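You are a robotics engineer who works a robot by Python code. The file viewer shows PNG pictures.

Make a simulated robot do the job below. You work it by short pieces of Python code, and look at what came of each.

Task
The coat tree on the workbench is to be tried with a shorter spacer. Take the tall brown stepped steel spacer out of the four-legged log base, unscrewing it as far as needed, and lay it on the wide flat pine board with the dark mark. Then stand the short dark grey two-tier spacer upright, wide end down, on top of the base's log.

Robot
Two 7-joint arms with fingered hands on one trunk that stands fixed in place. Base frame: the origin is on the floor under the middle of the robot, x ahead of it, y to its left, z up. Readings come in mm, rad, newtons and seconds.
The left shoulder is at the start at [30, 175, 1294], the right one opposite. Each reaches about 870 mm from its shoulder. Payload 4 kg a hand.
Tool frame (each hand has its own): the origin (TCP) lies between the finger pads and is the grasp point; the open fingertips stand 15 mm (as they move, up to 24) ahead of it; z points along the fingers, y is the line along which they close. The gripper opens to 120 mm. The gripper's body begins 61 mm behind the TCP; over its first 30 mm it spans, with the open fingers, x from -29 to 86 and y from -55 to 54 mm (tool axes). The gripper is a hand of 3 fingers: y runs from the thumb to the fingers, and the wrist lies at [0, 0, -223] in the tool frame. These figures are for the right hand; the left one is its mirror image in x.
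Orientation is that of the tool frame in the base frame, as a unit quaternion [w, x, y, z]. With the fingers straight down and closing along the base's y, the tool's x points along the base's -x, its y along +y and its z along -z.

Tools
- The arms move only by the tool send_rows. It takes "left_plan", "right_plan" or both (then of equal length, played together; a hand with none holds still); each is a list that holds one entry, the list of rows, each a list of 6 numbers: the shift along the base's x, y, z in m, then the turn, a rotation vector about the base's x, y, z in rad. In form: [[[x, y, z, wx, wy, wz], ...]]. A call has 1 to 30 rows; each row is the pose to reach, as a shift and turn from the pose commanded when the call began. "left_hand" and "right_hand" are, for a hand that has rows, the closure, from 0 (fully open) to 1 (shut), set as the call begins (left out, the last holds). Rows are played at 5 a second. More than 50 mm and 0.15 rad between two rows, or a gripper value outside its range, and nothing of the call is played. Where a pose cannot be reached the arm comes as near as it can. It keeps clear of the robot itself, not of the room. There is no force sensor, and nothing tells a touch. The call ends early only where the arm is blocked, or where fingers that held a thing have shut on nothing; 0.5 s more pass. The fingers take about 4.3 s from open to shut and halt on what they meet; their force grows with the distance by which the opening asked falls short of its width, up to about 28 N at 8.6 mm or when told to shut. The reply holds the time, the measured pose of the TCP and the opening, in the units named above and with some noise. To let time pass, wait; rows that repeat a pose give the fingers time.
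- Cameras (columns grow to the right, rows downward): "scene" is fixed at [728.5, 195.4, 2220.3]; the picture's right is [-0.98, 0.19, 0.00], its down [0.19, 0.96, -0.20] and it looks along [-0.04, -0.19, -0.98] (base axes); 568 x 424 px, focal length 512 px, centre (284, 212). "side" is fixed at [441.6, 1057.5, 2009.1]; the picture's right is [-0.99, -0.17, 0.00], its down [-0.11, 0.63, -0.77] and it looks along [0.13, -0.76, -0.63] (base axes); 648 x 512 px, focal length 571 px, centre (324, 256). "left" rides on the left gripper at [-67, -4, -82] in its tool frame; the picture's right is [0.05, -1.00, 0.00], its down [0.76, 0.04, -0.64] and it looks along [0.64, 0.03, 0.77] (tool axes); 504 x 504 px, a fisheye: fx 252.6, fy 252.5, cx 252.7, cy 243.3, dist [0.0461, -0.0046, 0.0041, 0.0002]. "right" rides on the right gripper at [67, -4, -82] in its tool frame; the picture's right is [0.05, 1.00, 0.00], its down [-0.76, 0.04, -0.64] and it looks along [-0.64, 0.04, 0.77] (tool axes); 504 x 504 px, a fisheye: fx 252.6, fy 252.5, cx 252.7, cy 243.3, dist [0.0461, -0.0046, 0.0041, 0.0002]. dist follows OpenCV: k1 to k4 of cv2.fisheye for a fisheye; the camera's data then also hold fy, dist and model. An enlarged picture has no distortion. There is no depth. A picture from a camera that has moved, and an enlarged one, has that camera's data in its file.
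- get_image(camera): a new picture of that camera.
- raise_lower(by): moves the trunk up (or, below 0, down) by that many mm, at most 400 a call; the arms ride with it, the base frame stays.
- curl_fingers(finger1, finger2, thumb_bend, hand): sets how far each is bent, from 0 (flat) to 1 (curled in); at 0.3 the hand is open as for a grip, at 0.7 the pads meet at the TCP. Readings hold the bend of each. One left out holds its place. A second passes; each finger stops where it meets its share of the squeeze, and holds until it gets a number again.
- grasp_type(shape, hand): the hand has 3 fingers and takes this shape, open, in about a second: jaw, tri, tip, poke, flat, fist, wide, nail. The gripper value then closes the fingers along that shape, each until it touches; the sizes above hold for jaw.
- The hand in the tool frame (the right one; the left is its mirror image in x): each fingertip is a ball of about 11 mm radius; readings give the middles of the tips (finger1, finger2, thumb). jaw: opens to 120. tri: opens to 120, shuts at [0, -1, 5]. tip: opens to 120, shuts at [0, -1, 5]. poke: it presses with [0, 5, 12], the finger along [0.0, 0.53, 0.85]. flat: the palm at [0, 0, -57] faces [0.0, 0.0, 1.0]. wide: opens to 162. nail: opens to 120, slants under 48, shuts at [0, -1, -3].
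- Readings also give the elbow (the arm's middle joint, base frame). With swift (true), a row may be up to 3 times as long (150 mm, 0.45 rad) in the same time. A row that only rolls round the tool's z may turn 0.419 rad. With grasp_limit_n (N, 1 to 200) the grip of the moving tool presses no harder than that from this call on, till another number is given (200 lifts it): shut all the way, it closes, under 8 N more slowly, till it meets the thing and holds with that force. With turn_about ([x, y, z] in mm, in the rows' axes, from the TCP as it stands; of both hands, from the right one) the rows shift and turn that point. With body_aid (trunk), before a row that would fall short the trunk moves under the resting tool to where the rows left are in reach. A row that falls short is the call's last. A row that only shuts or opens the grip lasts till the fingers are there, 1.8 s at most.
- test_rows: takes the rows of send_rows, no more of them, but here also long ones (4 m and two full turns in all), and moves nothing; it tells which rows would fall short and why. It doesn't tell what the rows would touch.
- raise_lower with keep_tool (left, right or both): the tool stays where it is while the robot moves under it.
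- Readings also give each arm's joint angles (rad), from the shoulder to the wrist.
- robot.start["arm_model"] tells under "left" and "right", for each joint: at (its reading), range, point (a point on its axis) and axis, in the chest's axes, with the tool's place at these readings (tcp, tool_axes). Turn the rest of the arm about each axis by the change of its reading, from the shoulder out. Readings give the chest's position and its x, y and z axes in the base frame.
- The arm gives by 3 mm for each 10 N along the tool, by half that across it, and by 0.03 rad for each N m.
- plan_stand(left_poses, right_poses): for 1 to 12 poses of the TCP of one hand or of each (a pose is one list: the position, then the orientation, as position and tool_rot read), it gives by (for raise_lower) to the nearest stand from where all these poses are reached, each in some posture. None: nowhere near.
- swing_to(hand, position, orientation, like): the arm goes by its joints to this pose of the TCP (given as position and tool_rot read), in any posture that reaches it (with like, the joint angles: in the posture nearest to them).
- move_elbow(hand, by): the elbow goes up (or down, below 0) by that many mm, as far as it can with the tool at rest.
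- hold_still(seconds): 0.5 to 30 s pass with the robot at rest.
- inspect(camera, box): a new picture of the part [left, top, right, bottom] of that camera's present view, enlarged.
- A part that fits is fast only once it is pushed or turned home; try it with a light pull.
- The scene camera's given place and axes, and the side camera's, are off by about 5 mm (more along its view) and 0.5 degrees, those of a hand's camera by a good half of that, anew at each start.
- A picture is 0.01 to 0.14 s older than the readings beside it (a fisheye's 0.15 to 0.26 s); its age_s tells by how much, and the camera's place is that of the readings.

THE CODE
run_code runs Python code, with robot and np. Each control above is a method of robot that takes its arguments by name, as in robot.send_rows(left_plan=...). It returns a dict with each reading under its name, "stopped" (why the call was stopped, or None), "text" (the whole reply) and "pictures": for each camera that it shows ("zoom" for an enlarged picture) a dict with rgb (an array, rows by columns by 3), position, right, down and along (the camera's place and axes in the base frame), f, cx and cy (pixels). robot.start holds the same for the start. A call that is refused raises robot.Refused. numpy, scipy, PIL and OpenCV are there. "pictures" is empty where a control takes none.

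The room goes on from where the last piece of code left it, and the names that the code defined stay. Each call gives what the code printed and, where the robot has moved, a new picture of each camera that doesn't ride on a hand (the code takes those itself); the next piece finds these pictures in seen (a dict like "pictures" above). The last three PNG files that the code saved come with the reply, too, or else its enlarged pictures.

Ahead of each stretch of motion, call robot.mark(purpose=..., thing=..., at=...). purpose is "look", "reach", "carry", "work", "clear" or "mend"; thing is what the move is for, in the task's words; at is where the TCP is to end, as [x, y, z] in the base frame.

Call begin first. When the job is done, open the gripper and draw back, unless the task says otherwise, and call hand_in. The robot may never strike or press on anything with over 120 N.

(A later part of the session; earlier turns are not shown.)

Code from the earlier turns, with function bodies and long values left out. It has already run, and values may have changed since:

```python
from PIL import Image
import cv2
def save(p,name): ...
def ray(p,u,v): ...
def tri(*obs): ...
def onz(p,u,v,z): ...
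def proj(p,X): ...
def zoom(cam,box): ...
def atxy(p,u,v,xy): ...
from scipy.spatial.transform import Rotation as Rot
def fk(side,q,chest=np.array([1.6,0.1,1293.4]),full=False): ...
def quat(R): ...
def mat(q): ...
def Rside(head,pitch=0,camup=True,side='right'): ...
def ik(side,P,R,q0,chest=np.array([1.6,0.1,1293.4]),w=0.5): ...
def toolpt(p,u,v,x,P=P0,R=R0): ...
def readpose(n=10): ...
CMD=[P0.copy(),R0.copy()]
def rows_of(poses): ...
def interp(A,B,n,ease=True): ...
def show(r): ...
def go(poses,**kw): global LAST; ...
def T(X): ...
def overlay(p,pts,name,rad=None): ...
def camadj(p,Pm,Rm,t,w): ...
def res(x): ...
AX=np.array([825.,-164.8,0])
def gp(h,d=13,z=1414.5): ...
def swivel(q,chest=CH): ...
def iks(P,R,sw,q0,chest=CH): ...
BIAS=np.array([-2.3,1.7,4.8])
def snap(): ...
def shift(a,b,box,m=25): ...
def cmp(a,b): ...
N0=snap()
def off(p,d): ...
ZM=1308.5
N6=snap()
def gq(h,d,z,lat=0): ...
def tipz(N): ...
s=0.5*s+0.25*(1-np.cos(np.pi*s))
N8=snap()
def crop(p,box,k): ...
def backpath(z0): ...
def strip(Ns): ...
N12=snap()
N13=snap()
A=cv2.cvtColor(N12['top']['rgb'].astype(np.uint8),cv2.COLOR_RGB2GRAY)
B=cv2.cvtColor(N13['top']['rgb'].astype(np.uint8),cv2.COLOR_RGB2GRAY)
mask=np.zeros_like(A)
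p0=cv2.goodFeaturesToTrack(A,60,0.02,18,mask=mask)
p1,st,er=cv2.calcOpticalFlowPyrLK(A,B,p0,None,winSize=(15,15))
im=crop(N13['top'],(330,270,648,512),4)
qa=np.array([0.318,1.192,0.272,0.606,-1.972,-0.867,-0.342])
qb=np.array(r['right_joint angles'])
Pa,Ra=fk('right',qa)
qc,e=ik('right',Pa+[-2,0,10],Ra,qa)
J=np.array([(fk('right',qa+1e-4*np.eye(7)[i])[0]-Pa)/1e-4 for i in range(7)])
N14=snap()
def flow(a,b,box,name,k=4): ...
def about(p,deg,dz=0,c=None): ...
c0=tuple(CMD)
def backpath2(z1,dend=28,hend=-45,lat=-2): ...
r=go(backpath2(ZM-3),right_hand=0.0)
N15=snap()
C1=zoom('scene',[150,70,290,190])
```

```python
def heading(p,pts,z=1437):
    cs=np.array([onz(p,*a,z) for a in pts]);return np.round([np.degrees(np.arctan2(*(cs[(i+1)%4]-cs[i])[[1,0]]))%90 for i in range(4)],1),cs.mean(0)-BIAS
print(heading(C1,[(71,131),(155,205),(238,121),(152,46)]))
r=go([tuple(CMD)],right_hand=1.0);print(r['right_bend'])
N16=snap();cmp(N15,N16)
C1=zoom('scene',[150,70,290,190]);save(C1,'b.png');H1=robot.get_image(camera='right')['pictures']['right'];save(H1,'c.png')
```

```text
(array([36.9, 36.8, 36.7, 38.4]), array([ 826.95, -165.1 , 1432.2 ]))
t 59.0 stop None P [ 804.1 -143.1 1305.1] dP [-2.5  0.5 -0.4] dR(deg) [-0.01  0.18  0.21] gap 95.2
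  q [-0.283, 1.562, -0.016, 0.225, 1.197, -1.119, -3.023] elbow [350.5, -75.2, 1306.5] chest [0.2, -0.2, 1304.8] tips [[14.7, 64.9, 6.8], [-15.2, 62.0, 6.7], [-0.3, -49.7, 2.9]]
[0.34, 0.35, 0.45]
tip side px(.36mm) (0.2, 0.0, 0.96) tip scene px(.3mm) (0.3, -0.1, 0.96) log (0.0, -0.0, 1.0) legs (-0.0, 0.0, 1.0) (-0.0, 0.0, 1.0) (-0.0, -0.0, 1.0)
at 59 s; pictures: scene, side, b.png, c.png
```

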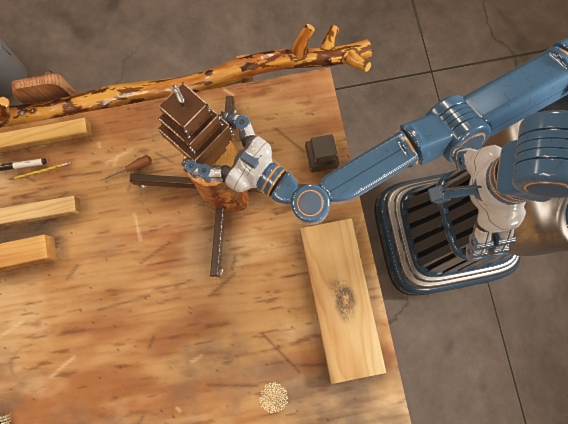

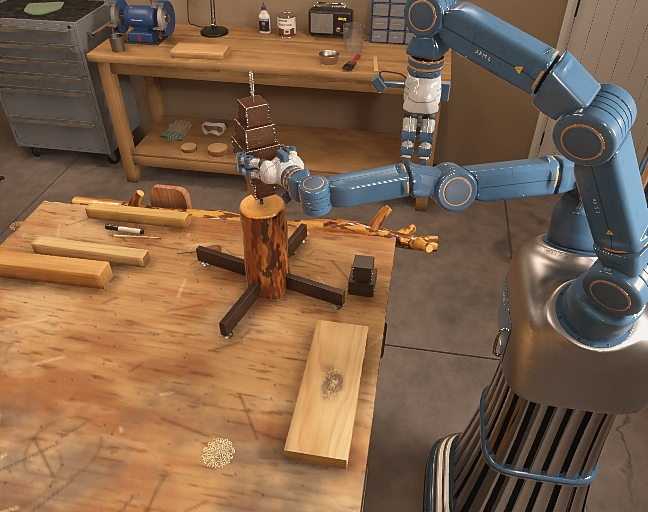

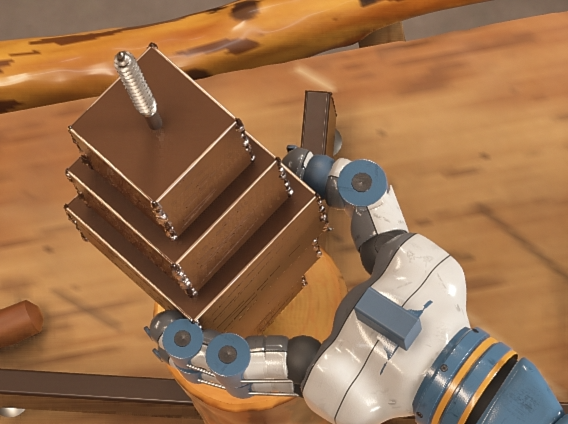

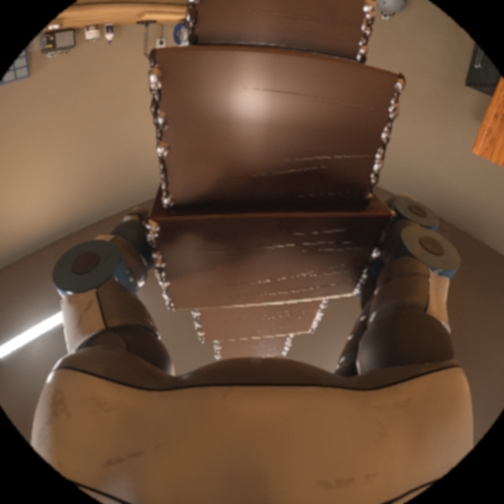

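```python
robot.mark(purpose='work',thing='tall brown stepped steel spacer',at=list(map(float,gp(46,30,ZM+8)[0])))
def stroke(d0,l0,d1,l1,z0,pull,h0=-45,h1=46,endoff=(-2,-1)):
    path=[]
    for u in s:
        k=min(1,u/0.25)
        path.append(off(gq(h0+(h1-h0)*u,d0+(d1-d0)*k,z0+pull*(0.55*k+0.45*u),l0+(l1-l0)*k),(endoff[0]*u,endoff[1]*u,0)))
    return path
r=go(stroke(28,-2,30.5,-0.4,ZM-3,12));print(r['right_bend'],r['chest axes'])
N17=snap();cmp(N6,N17);print(tipz(N17))
strip((N0,N12,N16,N17))
C1=zoom('scene',[150,50,290,170]);save(C1,'b.png');save(N17['low'],'c.png')
```

```text
t 62.8 stop None P [ 803.2 -186.  1312.6] dP [ 1.7  1.5 -4.9] dR(deg) [-0.86  0.16  0.39] gap 92.1
  q [0.25, 1.243, -0.002, 0.452, -1.799, -1.011, -0.241] elbow [347.7, -278.0, 1346.1] chest [2.3, 1.1, 1306.4] tips [[17.7, 63.2, 5.8], [-12.6, 63.1, 5.5], [-0.1, -47.6, 3.0]]
[0.34, 0.35, 0.46] [[1.0, 0.0001, -0.0024], [-0.0001, 1.0, 0.0002], [0.0024, -0.0002, 1.0]]
tip side px(.36mm) (-3.1, 12.5, 0.7) tip scene px(.3mm) (19.9, 2.7, 0.43) log (0.0, 0.1, 1.0) legs (-0.0, 0.0, 1.0) (-0.0, 0.0, 1.0) (-0.0, -0.0, 1.0)
(array([ 822.7, -150.3, 1508.7]), [1.3, 1.3], 0.67, 0.53)
at 63 s; pictures: scene, side, a.png, b.png, c.png
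```

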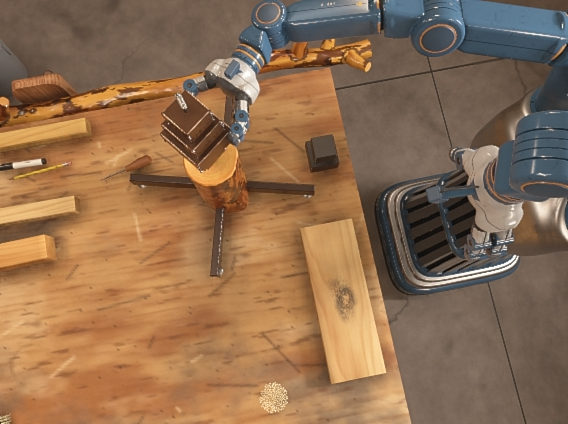

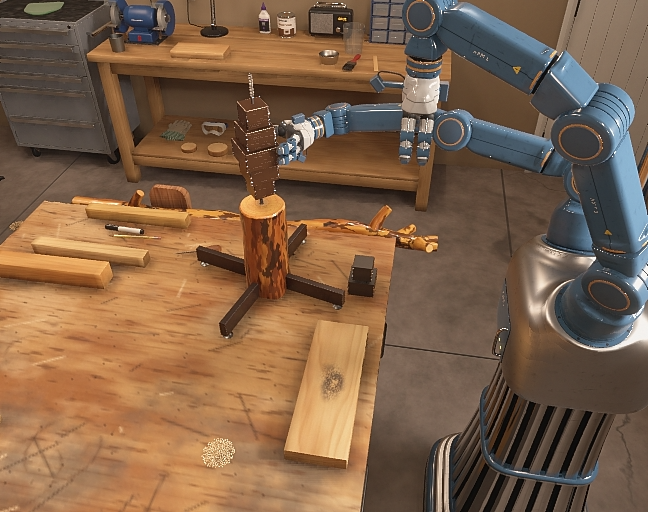

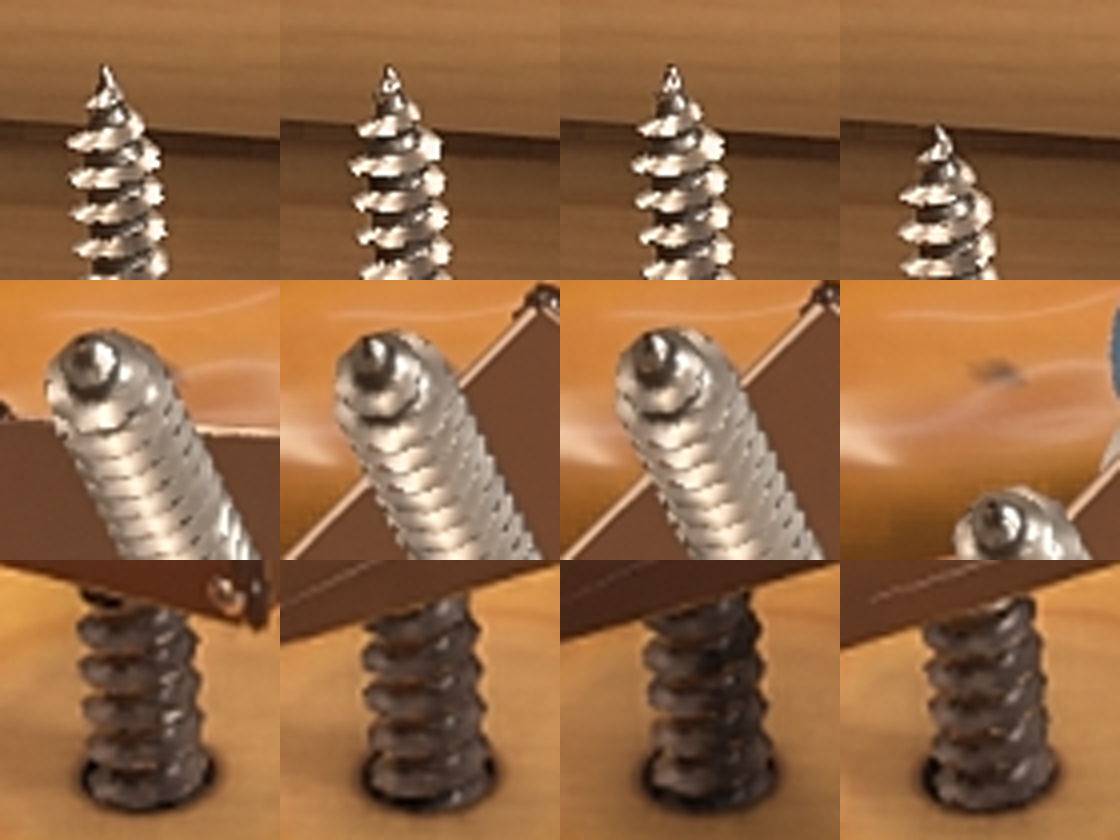

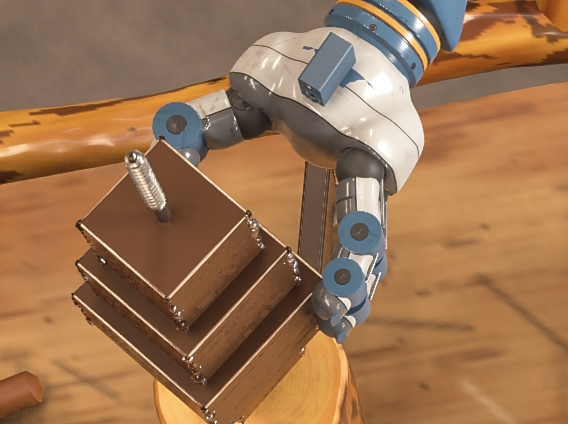

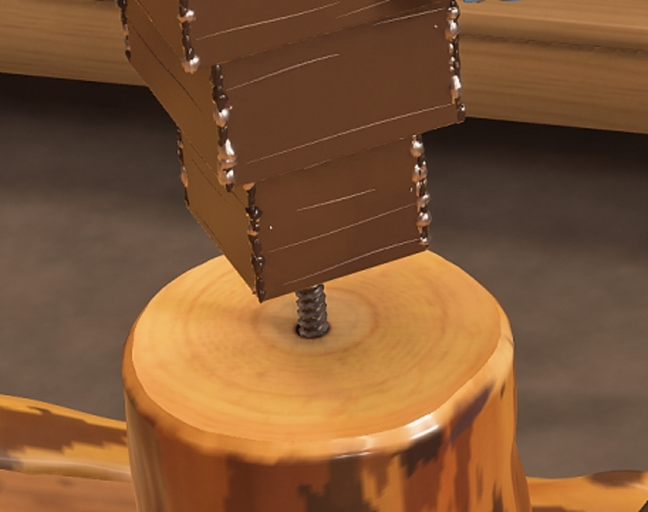

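```python
Z4T=1252.5
c0=tuple(CMD)
r=go([off(c0,(1,-3,-2.5)),off(c0,(2,-5.5,-5))]);print(tipz(snap()))
robot.mark(purpose='reach',thing='tall brown stepped steel spacer',at=list(map(float,gp(-43,22,Z4T)[0])))
c=tuple(CMD);z0=c[0][2]
p=[c,c,off(c,-4*c[1][:,2]),off(c,-13*c[1][:,2])]
for h,d,k in [(43,54,1),(37,61,.92),(29,63,.78),(21,63,.62),(13,63,.46),(5,63,.3),(-3,62,.16),(-11,61,.06),(-19,59,0),(-27,56,0),(-35,51,0),(-40,43,0),(-42.5,33,0),(-43,25,0),(-43,22,0)]:
    p.append(gp(h,d,Z4T+(z0-Z4T)*k))
r=go(p,right_hand=0.0)
N18=snap();cmp(N6,N18);print(tipz(N18))
C1=zoom('scene',[150,70,290,190]);save(C1,'a.png');S1=zoom('side',[215,120,325,220]);save(S1,'b.png');H1=robot.get_image(camera='right')['pictures']['right'];save(H1,'c.png')
```

```text
t 63.4 stop None P [ 804.5 -192.7 1311.9] dP [ 1.   0.3 -0.6] dR(deg) [-0.47  0.07  0.06] gap 91.9
  q [0.255, 1.321, -0.024, 0.297, -1.815, -1.04, -0.155] elbow [350.0, -269.2, 1321.1] chest [2.5, 0.0, 1305.8] tips [[14.0, 64.5, 6.2], [-15.2, 62.6, 6.4], [-0.1, -47.6, 3.0]]
(array([ 825.9, -161.4, 1509.2]), [1.4, 1.4], 0.67, 0.69)
t 69.2 stop None P [ 808.3 -150.3 1253.5] dP [-0.6 -0.5  1. ] dR(deg) [-0.09  0.21  0.18] gap 119.3
  q [-0.204, 1.56, 0.175, 0.38, 0.922, -1.147, -2.868] elbow [353.9, -95.7, 1301.1] chest [1.6, 0.0, 1304.4] tips [[14.7, 71.0, 4.3], [-15.0, 70.7, 5.1], [0.3, -72.5, 3.5]]
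tip side px(.36mm) (-0.2, -2.0, 0.79) tip scene px(.3mm) (-0.9, -1.0, 0.75) log (-0.3, 0.2, 0.9) legs (-0.0, 0.0, 1.0) (-0.0, 0.0, 0.99) (-0.0, -0.0, 1.0)
(array([ 825.4, -164. , 1509.2]), [1.4, 1.4], 0.69, 0.74)
at 69 s; pictures: scene, side, a.png, b.png, c.png
```

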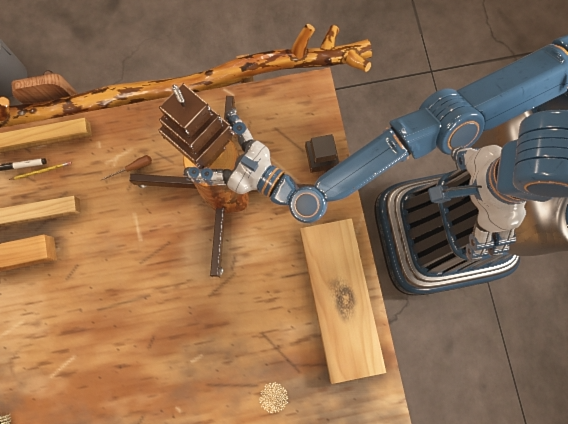

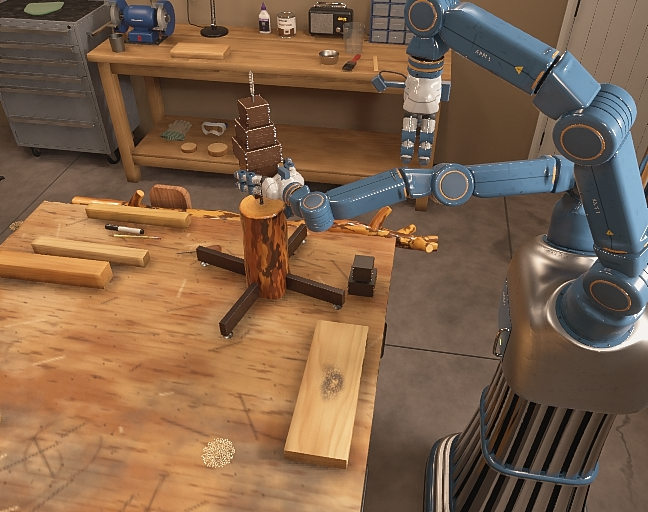

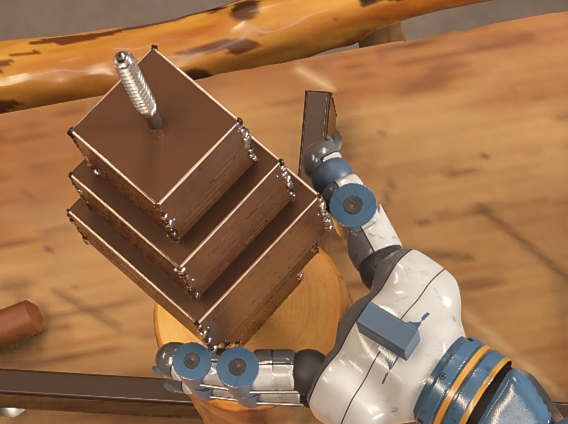

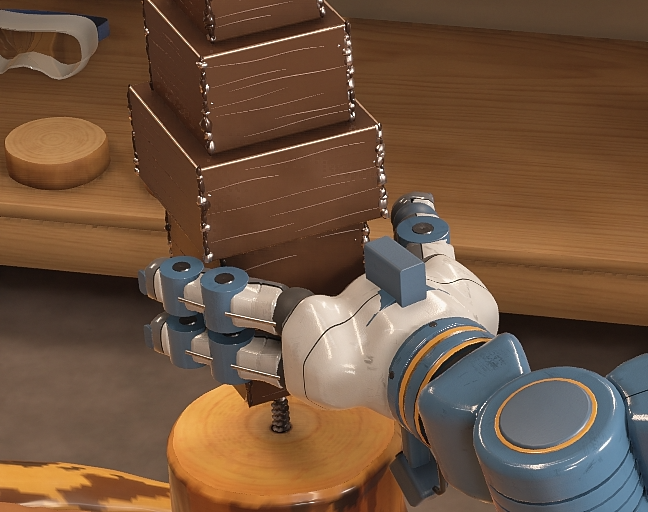

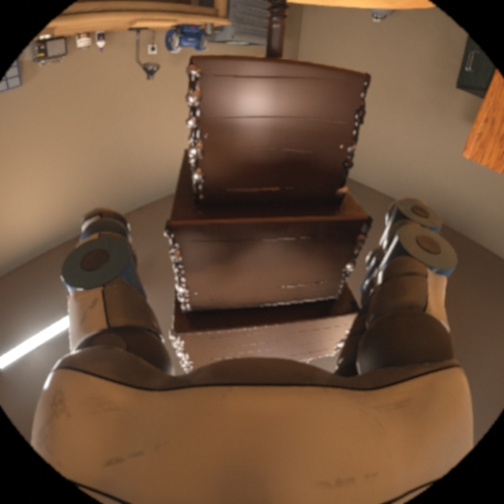

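```python
r=go([tuple(CMD)],right_hand=1.0);print(r['right_bend'])
tp=np.array(r['right_fingertips']);cen=(tp[:2,1].mean()+tp[2,1])/2;print('centre',cen)
N19=snap();cmp(N18,N19)
S1=zoom('side',[215,120,325,220]);save(S1,'b.png');H1=robot.get_image(camera='right')['pictures']['right'];save(H1,'c.png')
if 66<r['right_finger_gap']<82 and abs(tp[0,1]-tp[1,1])<4:
    robot.mark(purpose='work',thing='tall brown stepped steel spacer',at=list(map(float,gp(44,22,Z4T+15)[0])))
    r=go(stroke(22,0,22.5,cen-2,Z4T,3,-43,44,(-1,-1.5)));print(r['right_bend'],r['chest axes'])
    N20=snap();cmp(N6,N20);print(tipz(N20))
    S1=zoom('side',[215,120,325,220]);save(S1,'b.png');H1=robot.get_image(camera='right')['pictures']['right'];save(H1,'c.png')
    strip((N0,N12,N18,N20))
```

```text
t 72.4 stop None P [ 807.9 -149.7 1252.5] dP [-1.   0.1  0. ] dR(deg) [-0.09  0.21  0.03] gap 71.4
  q [-0.204, 1.562, 0.175, 0.377, 0.922, -1.145, -2.869] elbow [354.3, -94.7, 1296.6] chest [2.0, 0.0, 1304.4] tips [[15.1, 51.6, 4.3], [-14.8, 51.2, 5.1], [-0.3, -42.9, 3.3]]
[0.43, 0.43, 0.49]
centre 4.2500000000000036
tip side px(.36mm) (0.2, 0.0, 0.98) tip scene px(.3mm) (0.3, -0.1, 0.98) log (-0.1, 0.0, 0.99) legs (-0.0, 0.0, 1.0) (-0.0, 0.0, 1.0) (-0.0, -0.0, 1.0)
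t 76.1 stop None P [ 811.7 -183.9 1253.9] dP [ 2.3 -0.4 -1.6] dR(deg) [-0.11  0.48 -0.74] gap 71.2
  q [0.281, 1.342, 0.068, 0.447, -1.784, -0.946, -0.353] elbow [350.6, -271.2, 1312.0] chest [3.0, -0.8, 1306.4] tips [[16.0, 49.9, 5.0], [-14.1, 50.6, 5.1], [-0.3, -42.9, 3.3]]
[0.44, 0.44, 0.49] [[1.0, 0.0001, -0.0016], [-0.0001, 1.0, 0.0003], [0.0016, -0.0003, 1.0]]
tip side px(.36mm) (0.6, 0.4, 0.84) tip scene px(.3mm) (1.4, 1.2, 0.94) log (0.0, 0.1, 1.0) legs (-0.0, 0.0, 1.0) (-0.0, 0.0, 0.99) (-0.0, -0.0, 1.0)
(array([ 824.9, -163.6, 1508.4]), [1.4, 1.4], 0.84, 0.93)
at 76 s; pictures: scene, side, b.png, c.png, a.png
```

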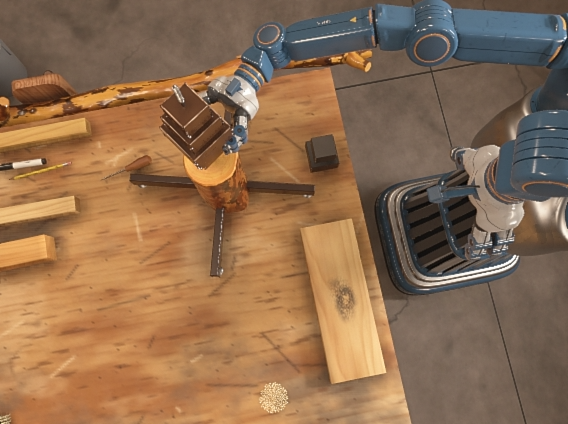

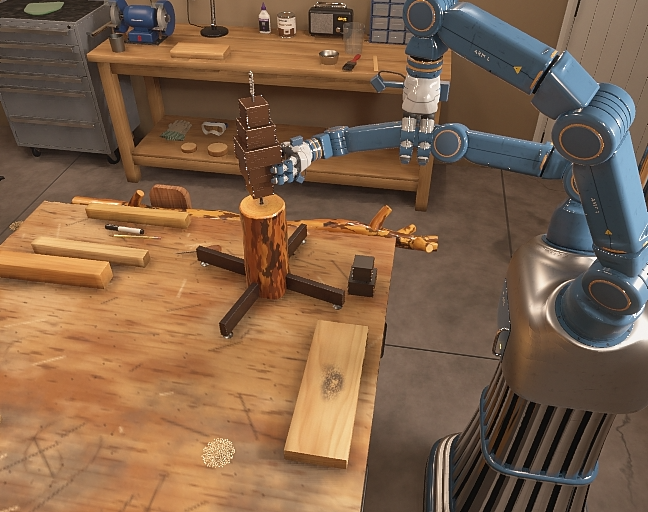

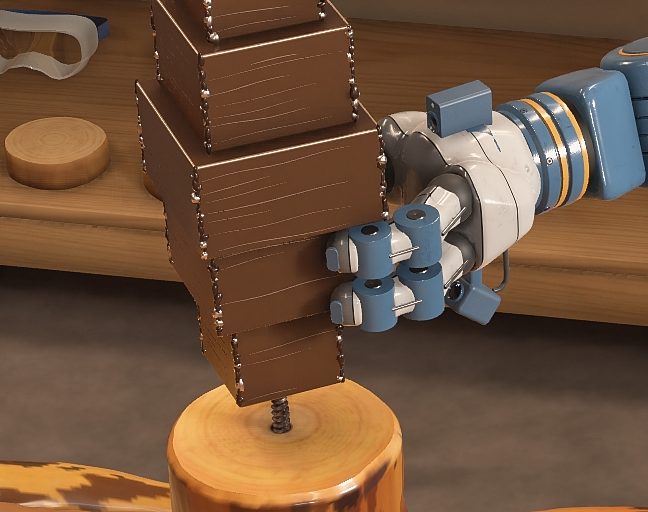

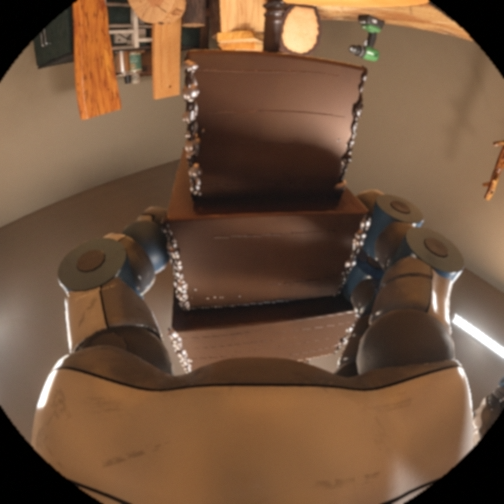

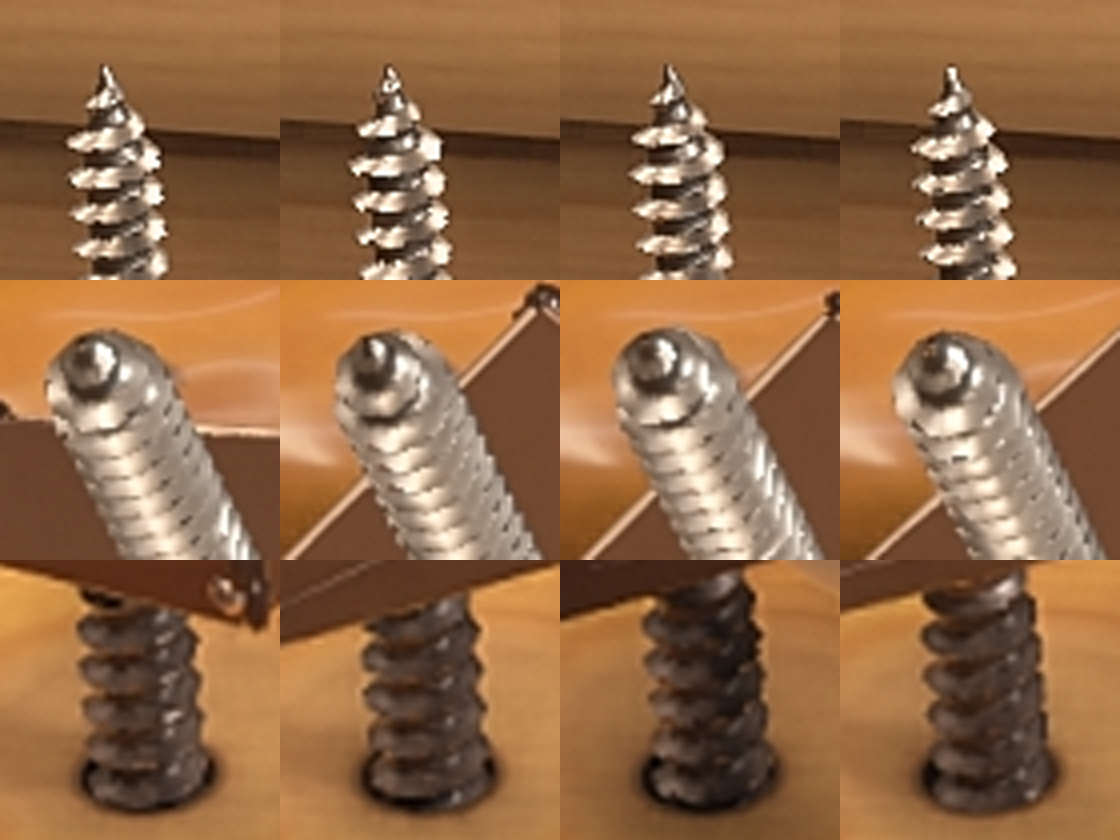

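```python
def rise(a,b):
    t=shift(a['top'],b['top'],(196,50,230,100),60);c=shift(a['ctop'],b['ctop'],(114,95,142,120),60)
    X0,_=tri((a['top'],212,58),(a['ctop'],128,104));X,_=tri((a['top'],212+t[0],58+t[1]),(a['ctop'],128+c[0],104+c[1]))
    return (X-X0).round(1),shift(a['low'],b['low'],(130,400,510,490)),shift(a['base'],b['base'],(110,410,170,478)),shift(a['base'],b['base'],(440,320,495,392))
for i,st in enumerate((10,7,6)):
    c0=tuple(CMD)
    r=go([off(c0,(-0.4,-0.2,st/2)),off(c0,(-0.8,-0.4,st))])
    N21=snap();x=rise(N20,N21);print('  rise',x,r['chest axes'][0])
    dz=r['right_position'][2]-CMD[0][2]
    if x[0][2]>1.5 or abs(x[1][1])>3 or dz<-16 or r['stopped']: break
S1=zoom('side',[215,120,325,220]);save(S1,'b.png');H1=robot.get_image(camera='right')['pictures']['right'];save(H1,'c.png')
```

```text
t 77.1 stop None P [ 811.  -182.2 1254.1] dP [  2.4   1.7 -11.4] dR(deg) [-0.26  0.86 -0.41] gap 71.2
  q [0.279, 1.326, 0.065, 0.469, -1.785, -0.946, -0.351] elbow [349.5, -272.7, 1320.6] chest [2.8, -0.1, 1305.3] tips [[16.7, 49.9, 5.1], [-13.2, 50.3, 4.2], [-0.3, -42.9, 3.3]]
  rise (array([0.5, 3. , 0.3]), (0.0, 0.0, 1.0), (-0.0, 0.0, 1.0), (-0.0, 0.0, 1.0)) [1.0, 0.0001, -0.003]
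t 77.9 stop None P [ 811.  -180.8 1259.2] dP [  3.2   3.5 -13.3] dR(deg) [-0.49  1.2  -0.16] gap 71.2
  q [0.276, 1.307, 0.063, 0.496, -1.785, -0.944, -0.356] elbow [348.7, -276.3, 1324.2] chest [3.3, 0.2, 1305.3] tips [[19.8, 49.1, 5.3], [-10.0, 49.8, 5.6], [-0.3, -42.9, 3.3]]
  rise (array([-2.2, 12.4,  1. ]), (0.0, 0.0, 1.0), (-0.0, 0.0, 1.0), (-0.0, 0.0, 1.0)) [1.0, 0.0001, -0.0035]
t 78.5 stop None P [ 810.  -180.8 1262.1] dP [  3.    3.9 -16.4] dR(deg) [-0.7   1.29 -0.16] gap 71.1
  q [0.276, 1.292, 0.063, 0.517, -1.784, -0.942, -0.363] elbow [350.6, -278.1, 1329.3] chest [5.4, 0.4, 1305.4] tips [[20.2, 49.1, 4.0], [-7.9, 50.1, 4.8], [-0.3, -42.9, 3.3]]
  rise (array([-0.6, 16.9,  1. ]), (0.0, 0.0, 1.0), (-0.0, 0.0, 1.0), (-0.0, 0.0, 1.0)) [1.0, 0.0001, -0.0042]
at 79 s; pictures: scene, side, b.png, c.png
```

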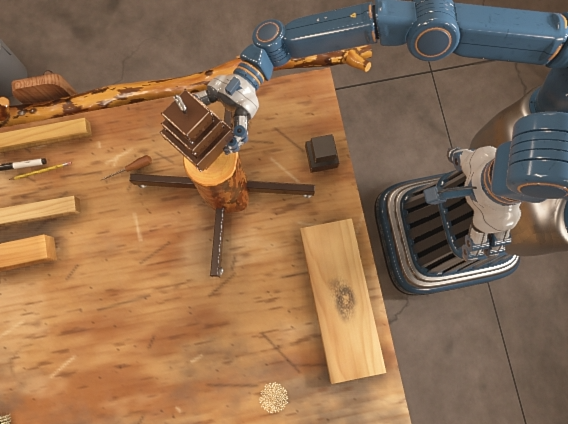

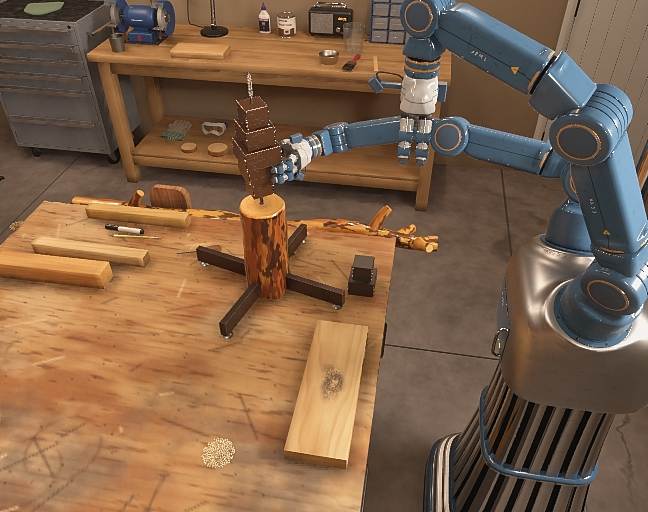

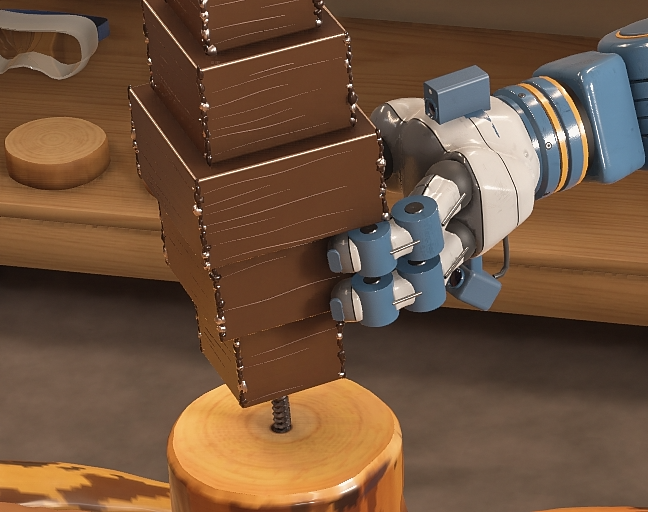

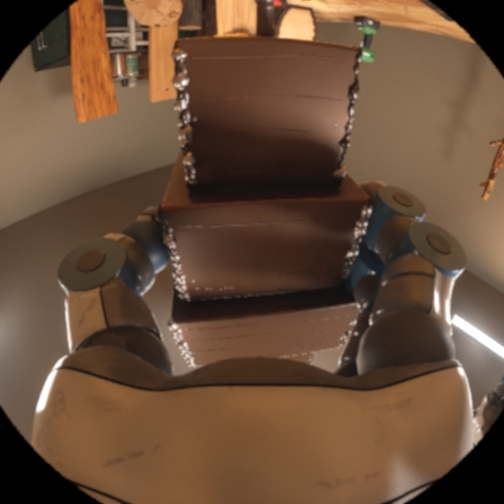

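```python
c0=tuple(CMD)
r=go([off(c0,(0,-2.5,0)),off(c0,(0,-5,0))])
N22=snap();x=rise(N20,N22);print('  rise',x,r['chest axes'][0])
strip((N20,N21,N22))
S1=zoom('side',[215,120,325,220]);save(S1,'b.png');H1=robot.get_image(camera='right')['pictures']['right'];save(H1,'c.png')
```

```text
t 79.4 stop None P [ 811.  -184.2 1263. ] dP [  4.    5.5 -15.5] dR(deg) [-0.5   1.02  0.13] gap 71.4
  q [0.278, 1.306, 0.056, 0.482, -1.791, -0.956, -0.339] elbow [349.2, -274.9, 1326.7] chest [5.3, 0.6, 1305.4] tips [[20.6, 49.3, 4.7], [-7.9, 50.1, 4.8], [-0.3, -42.9, 3.3]]
  rise (array([1.9, 8.7, 1.6]), (0.0, 0.0, 1.0), (-0.0, 0.0, 1.0), (-0.0, 0.0, 1.0)) [1.0, 0.0001, -0.0041]
at 79 s; pictures: scene, side, a.png, b.png, c.png
```

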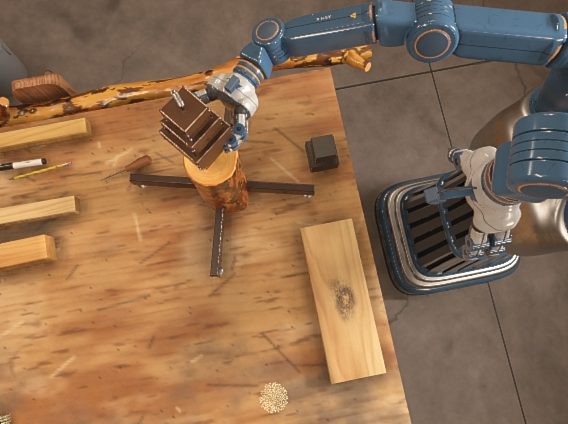

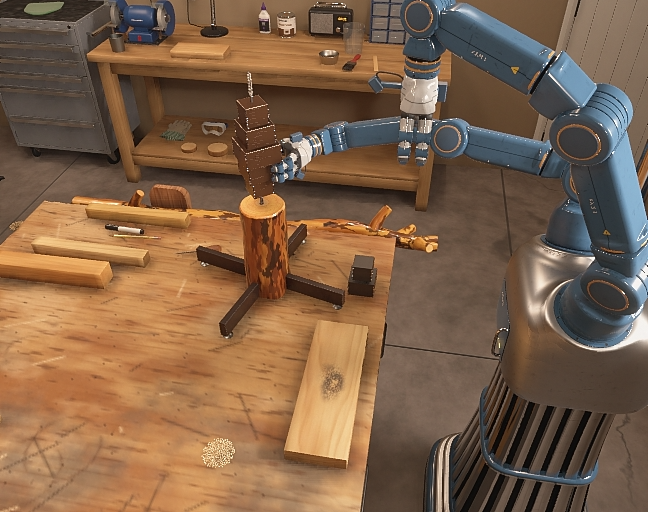

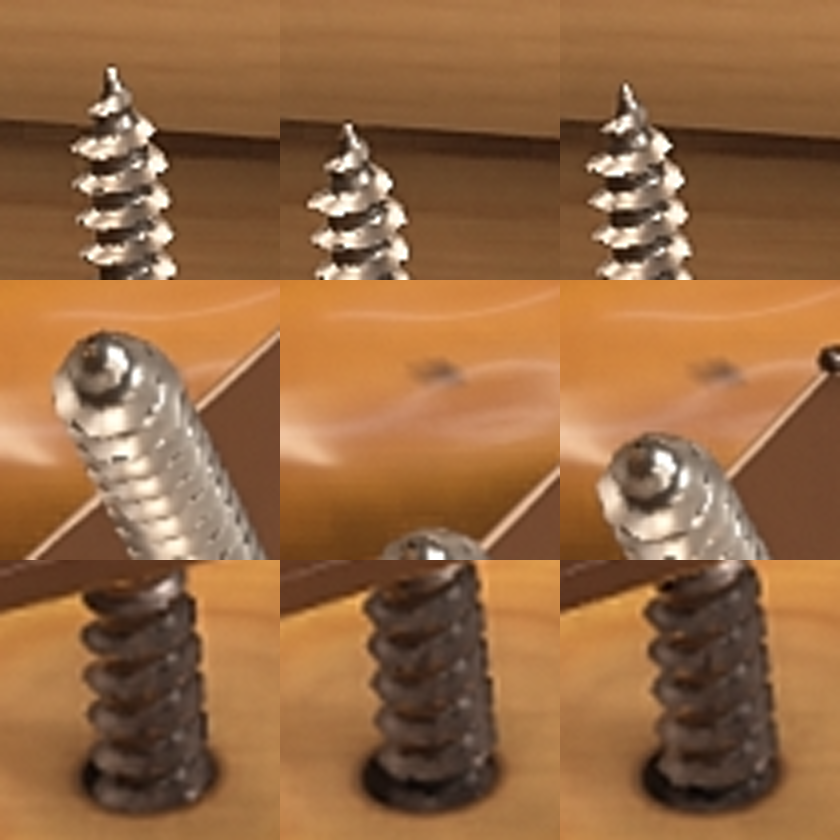

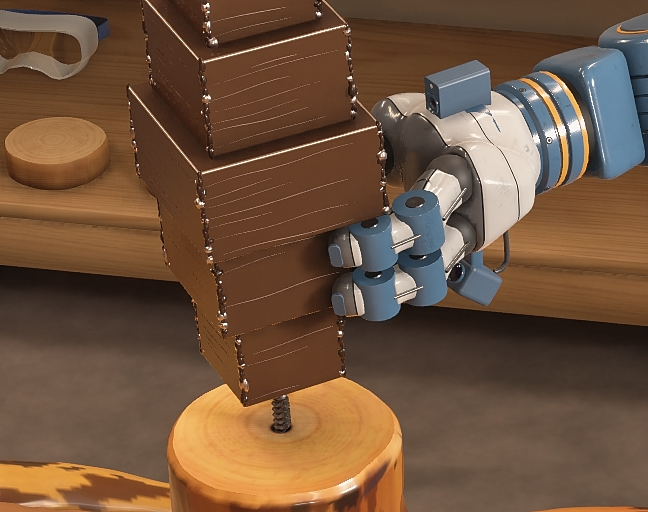

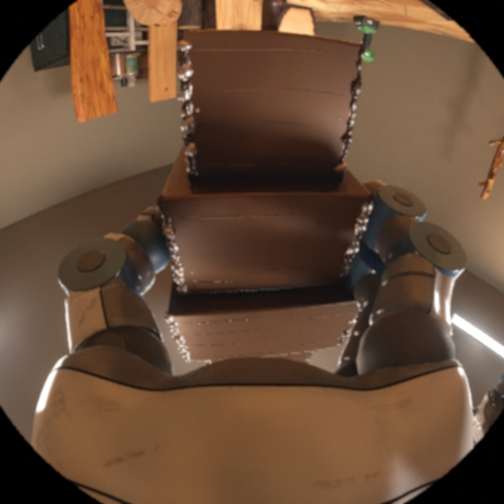

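```python
c0=tuple(CMD)
r=go([off(c0,(-0.5,-1,3)),off(c0,(-1,-2,6))])
N23=snap();x=rise(N20,N23);print('  rise',x,r['chest axes'][0])
strip((N20,N22,N23))
S1=zoom('side',[215,120,325,220]);save(S1,'b.png');H1=robot.get_image(camera='right')['pictures']['right'];save(H1,'c.png')
```

```text
t 80.3 stop None P [ 809.9 -186.7 1266.7] dP [  3.9   5.  -17.8] dR(deg) [-0.33  0.83  0.02] gap 71.6
  q [0.281, 1.286, 0.056, 0.501, -1.787, -0.958, -0.34] elbow [346.5, -279.0, 1329.4] chest [5.1, 0.3, 1305.4] tips [[20.8, 49.4, 5.3], [-6.9, 49.7, 5.1], [-0.3, -42.9, 3.3]]
  rise (array([-1.8, -4. ,  6.4]), (0.0, -0.0, 1.0), (-0.0, 0.0, 1.0), (-0.0, 0.0, 1.0)) [1.0, 0.0001, -0.0039]
at 80 s; pictures: scene, side, a.png, b.png, c.png
```

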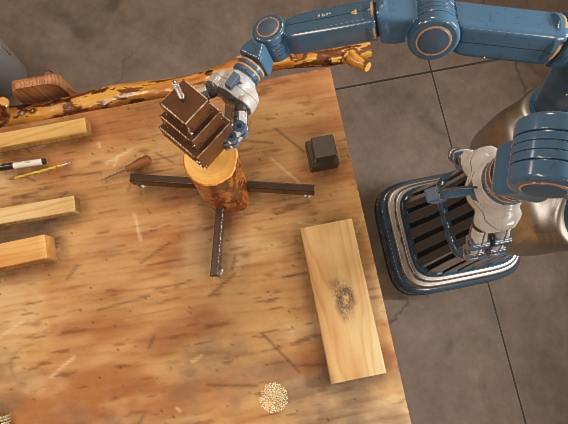

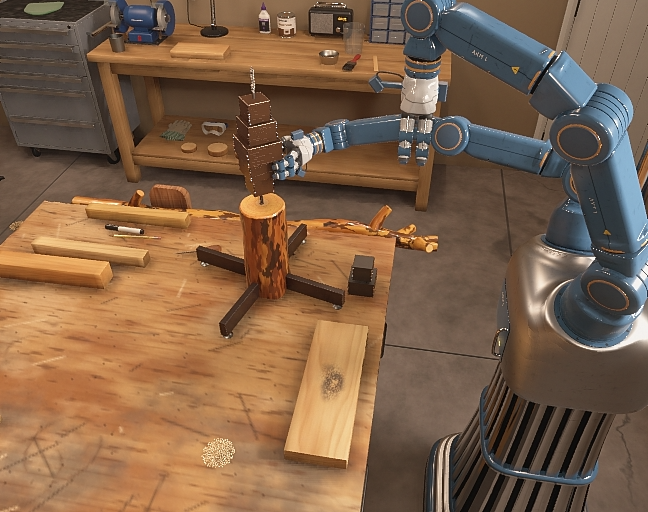

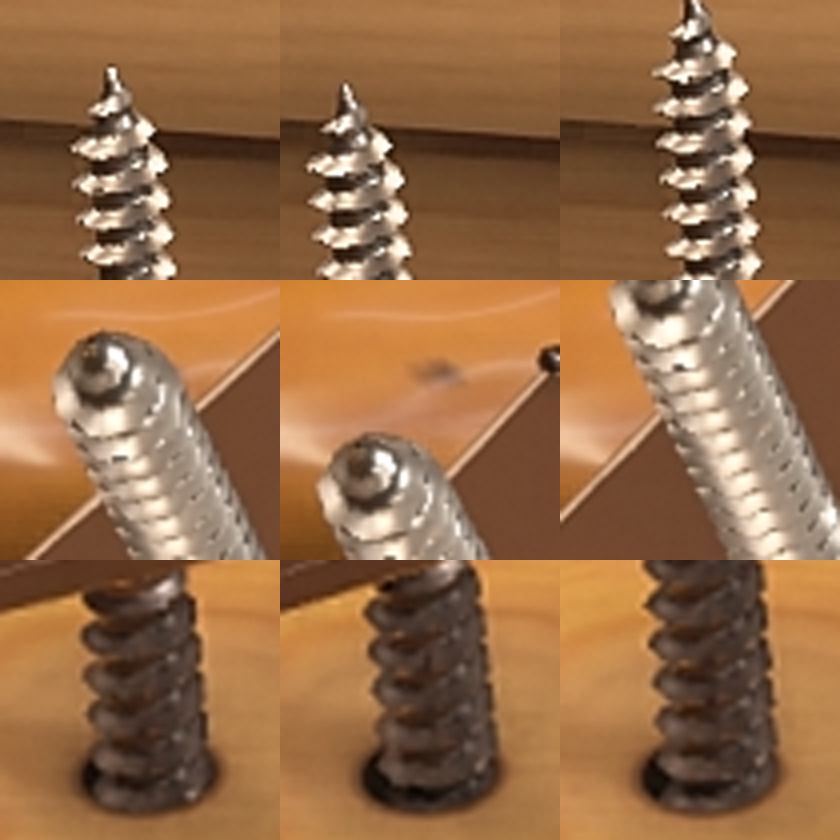

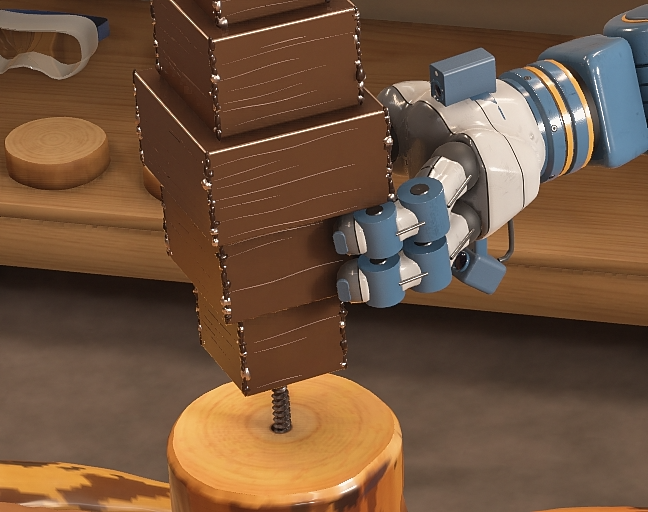

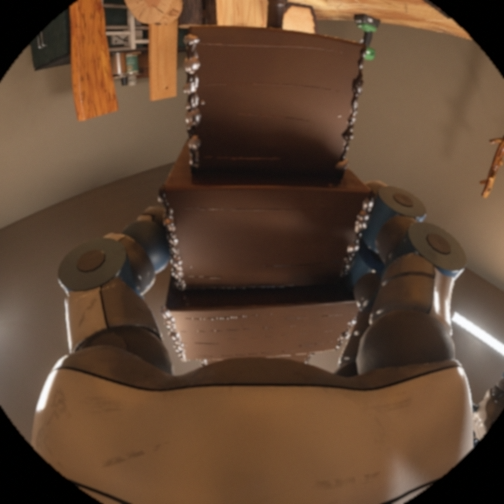

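```python
CML=[np.array(r['left_position']),mat(r['left_tool_rot'])];print(CML, r['left_joint angles'])
def Rtool(head,roll,psi):
    # spacer axis a, tool z; roll: top leans to the right (-y); psi: spin about the spacer axis that pitches the tools down
    R=Rside(head,0,False)
    R=R@Rot.from_euler('z',roll,degrees=True).as_matrix()
    return R@Rot.from_euler('x',psi,degrees=True).as_matrix()
print(Rtool(0,90,90).round(2))
DD=8
def hands(C,R):
    a=-R[:,0];C=np.array(C,float)
    return (C+106*a-DD*R[:,2],R),(C-102*a-DD*R[:,2],R)
keys=[((825,-165,1307),-23,0,0),((825,-165,1370),-23,0,0),((770,-100,1370),-20,5,0),((700,0,1310),-12,25,0),((640,100,1200),-5,55,5),((600,165,1070),0,80,15),((590,190,990),0,90,30),((560,190,950),0,90,45),((565,190,945),0,90,70),((575,190,930),0,90,90)]
def dense(keys,n=6):
    out=[]
    for A,B in zip(keys[:-1],keys[1:]):
        a=np.r_[A[0],A[1:]];b=np.r_[B[0],B[1:]]
        out+=[a+(b-a)*u for u in np.arange(n)/n]
    return out+[np.r_[keys[-1][0],keys[-1][1:]]]
CH=np.array([0,0,1275.])
for side,q0 in (('right',[-0.3,1.0,-0.1,1.0,0.7,-0.8,-2.4]),('left',[-0.4,1.5,0,0.6,0,-0.3,1.6]),('left',[-0.4,1.5,-0.6,0.6,-2.6,0.3,-1.6]),('left',[-0.4,1.5,-0.6,0.6,2.6,0.3,-1.0])):
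    q=np.array(q0);print(side)
    for i,k in enumerate(dense(keys)):
        P,R=hands(k[:3],Rtool(*k[3:]))[0 if side=='right' else 1]
        q,e=ik(side,P,R,q,CH)
        if i%6==0: print('  ',k,q.round(2),round(e,1),fk(side,q,CH,True)[2][3].round(0))
```

```text
[array([ 442.9,   93. , 1509.9]), array([[-0.99999   ,  0.00200399, -0.00399798],
       [ 0.00199599,  0.999996  ,  0.00200399],
       [ 0.00400198,  0.00199599, -0.99999   ]])] [-0.571, 0.419, -0.115, 0.993, -0.279, 1.881, 1.967]
[[ 0.  1.  0.]
 [ 1.  0. -0.]
 [-0.  0. -1.]]
right
   [ 825. -165. 1307.  -23.    0.    0.] [-0.26  0.98 -0.05  0.9   1.02 -0.74 -2.81] 0.0 [ 317. -158. 1446.]
   [ 825. -165. 1370.  -23.    0.    0.] [-0.47  1.01 -0.56  0.75  1.57 -0.52 -3.  ] 3.2 [ 305. -117. 1457.]
   [ 770. -100. 1370.  -20.    5.    0.] [-0.7   0.86 -0.64  1.15  1.33 -0.59 -2.61] 0.0 [ 250.  -93. 1514.]
   [ 700.    0. 1310.  -12.   25.    0.] [-0.82  0.72 -0.52  1.64  0.89 -0.81 -1.83] 0.0 [ 209.  -98. 1547.]
   [ 640.  100. 1200.   -5.   55.    5.] [-0.74  0.87 -0.3   1.88  0.77 -1.1  -1.06] 0.0 [ 241.  -70. 1513.]
   [ 600.  165. 1070.    0.   80.   15.] [-0.6   1.18 -0.12  1.84  0.69 -1.18 -0.53] 0.0 [ 298.  -41. 1424.]
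   [590. 190. 990.   0.  90.  30.] [-0.49  1.31 -0.02  1.71  0.72 -0.97 -0.47] 0.0 [ 321.  -46. 1377.]
   [560. 190. 950.   0.  90.  45.] [-0.47  1.29  0.    1.69  0.92 -0.74 -0.64] 0.0 [ 323.  -54. 1380.]
   [565. 190. 945.   0.  90.  70.] [-0.26  1.3   0.24  1.39  1.8  -0.67 -1.72] 0.0 [ 346. -106. 1361.]
   [575 190 930   0  90  90] [-0.16  1.55  0.5   0.83  2.17 -1.12 -2.34] 0.0 [ 356. -101. 1277.]
left
   [ 825. -165. 1307.  -23.    0.    0.] [-0.38  1.58 -0.14  0.49 -0.05 -0.36  1.43] 0.0 [ 340.   51. 1280.]
   [ 825. -165. 1370.  -23.    0.    0.] [-0.42  1.45 -0.15  0.57  0.   -0.31  1.4 ] 0.0 [ 337.   53. 1326.]
   [ 770. -100. 1370.  -20.    5.    0.] [-0.44  1.11 -0.21  1.26 -0.01 -0.67  1.35] 0.0 [ 316.   96. 1430.]
   [ 700.    0. 1310.  -12.   25.    0.] [-0.44  0.97 -0.41  1.75 -0.03 -1.04  1.14] 0.0 [ 301.  126. 1465.]
   [ 640.  100. 1200.   -5.   55.    5.] [-0.36  1.03 -0.68  1.99 -0.19 -1.32  0.87] 0.0 [ 318.  147. 1442.]
   [ 600.  165. 1070.    0.   80.   15.] [-0.3   1.21 -0.86  2.04 -0.22 -1.36  0.63] 0.0 [ 343.  144. 1389.]
   [590. 190. 990.   0.  90.  30.] [-0.3   1.28 -0.93  1.97 -0.33 -1.11  0.6 ] 0.0 [ 349.  135. 1369.]
   [560. 190. 950.   0.  90.  45.] [-0.3   1.26 -0.93  1.95 -0.54 -0.87  0.71] 0.0 [ 346.  138. 1377.]
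   [565. 190. 945.   0.  90.  70.] [-0.29  1.18 -0.92  1.66 -1.64 -0.49  1.71] 0.0 [ 341.  151. 1396.]
   [575 190 930   0  90  90] [-0.26  1.46 -1.17  1.2  -2.1  -0.99  2.39] 0.0 [ 359.  133. 1315.]
left
   [ 825. -165. 1307.  -23.    0.    0.] [-0.57  1.73 -1.21  0.49 -2.86  0.33 -0.92] 0.0 [ 322.   13. 1264.]
   [ 825. -165. 1370.  -23.    0.    0.] [-0.39  1.73 -2.21  0.03 -2.44  0.02 -0.39] 6.7 [ 347.   70. 1281.]
   [ 770. -100. 1370.  -20.    5.    0.] [-0.33  1.71 -2.26  0.03 -2.4   0.03 -0.48] 81.9 [ 353.   90. 1281.]
   [ 700.    0. 1310.  -12.   25.    0.] [-0.11  1.82 -2.45  0.03 -1.3   0.31 -1.76] 173.9 [ 360.  144. 1229.]
   [ 640.  100. 1200.   -5.   55.    5.] [ 0.33  1.87 -2.56  0.03 -1.83  0.82 -1.7 ] 217.1 [ 332.  268. 1166.]
   [ 600.  165. 1070.    0.   80.   15.] [ 0.57  1.9  -2.57  0.03 -2.12  0.9  -1.92] 225.4 [ 293.  328. 1135.]
   [590. 190. 990.   0.  90.  30.] [ 0.55  1.79 -2.57  0.03 -2.86  0.78 -1.37] 212.9 [ 302.  337. 1169.]
   [560. 190. 950.   0.  90.  45.] [ 0.61  1.87 -2.57  0.03 -2.86  0.83 -1.39] 222.3 [ 286.  343. 1140.]
   [565. 190. 945.   0.  90.  70.] [ 0.63  1.9  -2.57  0.03 -2.86  0.89 -1.32] 268.7 [ 280.  342. 1129.]
   [575 190 930   0  90  90] [ 0.63  1.93 -2.57  0.03 -2.86  0.94 -1.21] 327.4 [ 277.  338. 1120.]
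left
   [ 825. -165. 1307.  -23.    0.    0.] [-0.2   1.62  0.63  0.49  2.86  0.33 -2.29] 0.0 [ 349.   77. 1262.]
   [ 825. -165. 1370.  -23.    0.    0.] [-0.36  1.71  1.43  0.03  2.6   0.02 -2.78] 6.7 [ 324.   16. 1277.]
   [ 770. -100. 1370.  -20.    5.    0.] [-0.3   1.71  2.08  0.03  1.57  0.   -2.5 ] 81.9 [ 337.   44. 1293.]
   [ 700.    0. 1310.  -12.   25.    0.] [-0.09  1.82  2.57  0.03  0.02  0.3  -1.81] 173.9 [ 357.  111. 1243.]
   [ 640.  100. 1200.   -5.   55.    5.] [ 0.35  1.87  2.57  0.03 -0.68  0.8  -1.71] 217.1 [ 343.  239. 1177.]
   [ 600.  165. 1070.    0.   80.   15.] [ 0.59  1.9   2.57  0.03 -0.98  0.88 -1.92] 225.4 [ 311.  302. 1145.]
   [590. 190. 990.   0.  90.  30.] [ 0.55  1.78  2.57  0.03 -1.81  0.77 -1.27] 212.7 [ 323.  309. 1185.]
   [560. 190. 950.   0.  90.  45.] [ 0.45  1.73  2.57  0.03 -2.42  0.95 -0.66] 202.1 [ 338.  288. 1211.]
   [565. 190. 945.   0.  90.  70.] [ 0.31  1.68  2.57  0.03 -2.81  1.31 -0.29] 129.7 [ 353.  252. 1241.]
   [575 190 930   0  90  90] [ 0.28  1.7   2.52  0.03 -2.86  1.51 -0.21] 57.8 [ 357.  237. 1239.]
at 80 s; pictures: none, as the robot has not moved
```

```python
def tipabs(N):
    # find the screw tip in both zooms with several templates
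    best=None
    for T_,ua,ub in TEMPL:
        a=shift(T_['top'],N['top'],(int(ua[0])-10,int(ua[1])-8,int(ua[0])+10,int(ua[1])+10),55)
        b=shift(T_['ctop'],N['ctop'],(int(ub[0])-11,int(ub[1])-6,int(ub[0])+14,int(ub[1])+22),70)
        sc=a[2]+b[2]
        if best is None or sc>best[0]: best=(sc,tri((N['top'],ua[0]+a[0],ua[1]+a[1]),(N['ctop'],ub[0]+b[0],ub[1]+b[1])))
    return (best[1][0]-[822.9,-162.6,1513.9]).round(1),best[1][1],round(best[0],2)
TEMPL=[(N0,(211.5,56),(128.5,102)),(N6,(212,55.75),(128.75,101)),(N12,(212.5,56),(129,101)),(N18,(212,56),(128.5,101)),(N8,(216.75,60),(140.25,114.5))]
print(tipabs(N23),tipabs(N20),tipabs(N17))
AXE=np.array([827.5,-164.8,0])
robot.mark(purpose='work',thing='tall brown stepped steel spacer',at=[802.,-163.,1258.])
err=np.array([3.9,5,0])
def turnlift(deg,dz,n,err0,err1,corr=(0,0,0)):
    c=off(tuple(CMD),err0)
    return [off(about(c,deg*u,dz*u,AXE),-(err0+(err1-err0)*u)+np.array(corr)*u) for u in np.arange(1,n+1)/n]
e1=np.array([3,3.,0])
r=go(turnlift(-25,-5,6,err,e1,(0.8,1.2,0)))
N24=snap();print(tipabs(N24),rise(N20,N24)[1:],r['chest axes'][0])
S1=zoom('side',[215,120,325,220]);save(S1,'b.png');save(N24['ctop'],'c.png')
```

```text
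(array([-2.3, -3.6,  6.5]), [1.0, 1.0], 1.82) (array([-0.5,  0.3, -0.1]), [1.1, 1.1], 1.75) (array([-2.6, 13.4, -0.6]), [1.1, 1.1], 1.6)
t 82.1 stop None P [ 802.7 -179.6 1264.2] dP [  2.6  -0.6 -15.3] dR(deg) [-0.2   1.2  -0.12] gap 71.6
  q [0.332, 1.016, 0.335, 1.236, -0.834, -0.545, -1.511] elbow [319.1, -310.0, 1412.6] chest [4.9, 0.1, 1303.6] tips [[19.3, 49.8, 5.0], [-7.5, 49.7, 5.3], [-0.3, -42.9, 3.3]]
(array([-0.5, -5. ,  2.9]), [1.1, 1.1], 1.62) ((0.0, -0.0, 1.0), (-0.0, 0.0, 1.0), (-0.0, -0.0, 1.0)) [1.0, 0.0001, -0.0036]
at 82 s; pictures: scene, side, b.png, c.png
```

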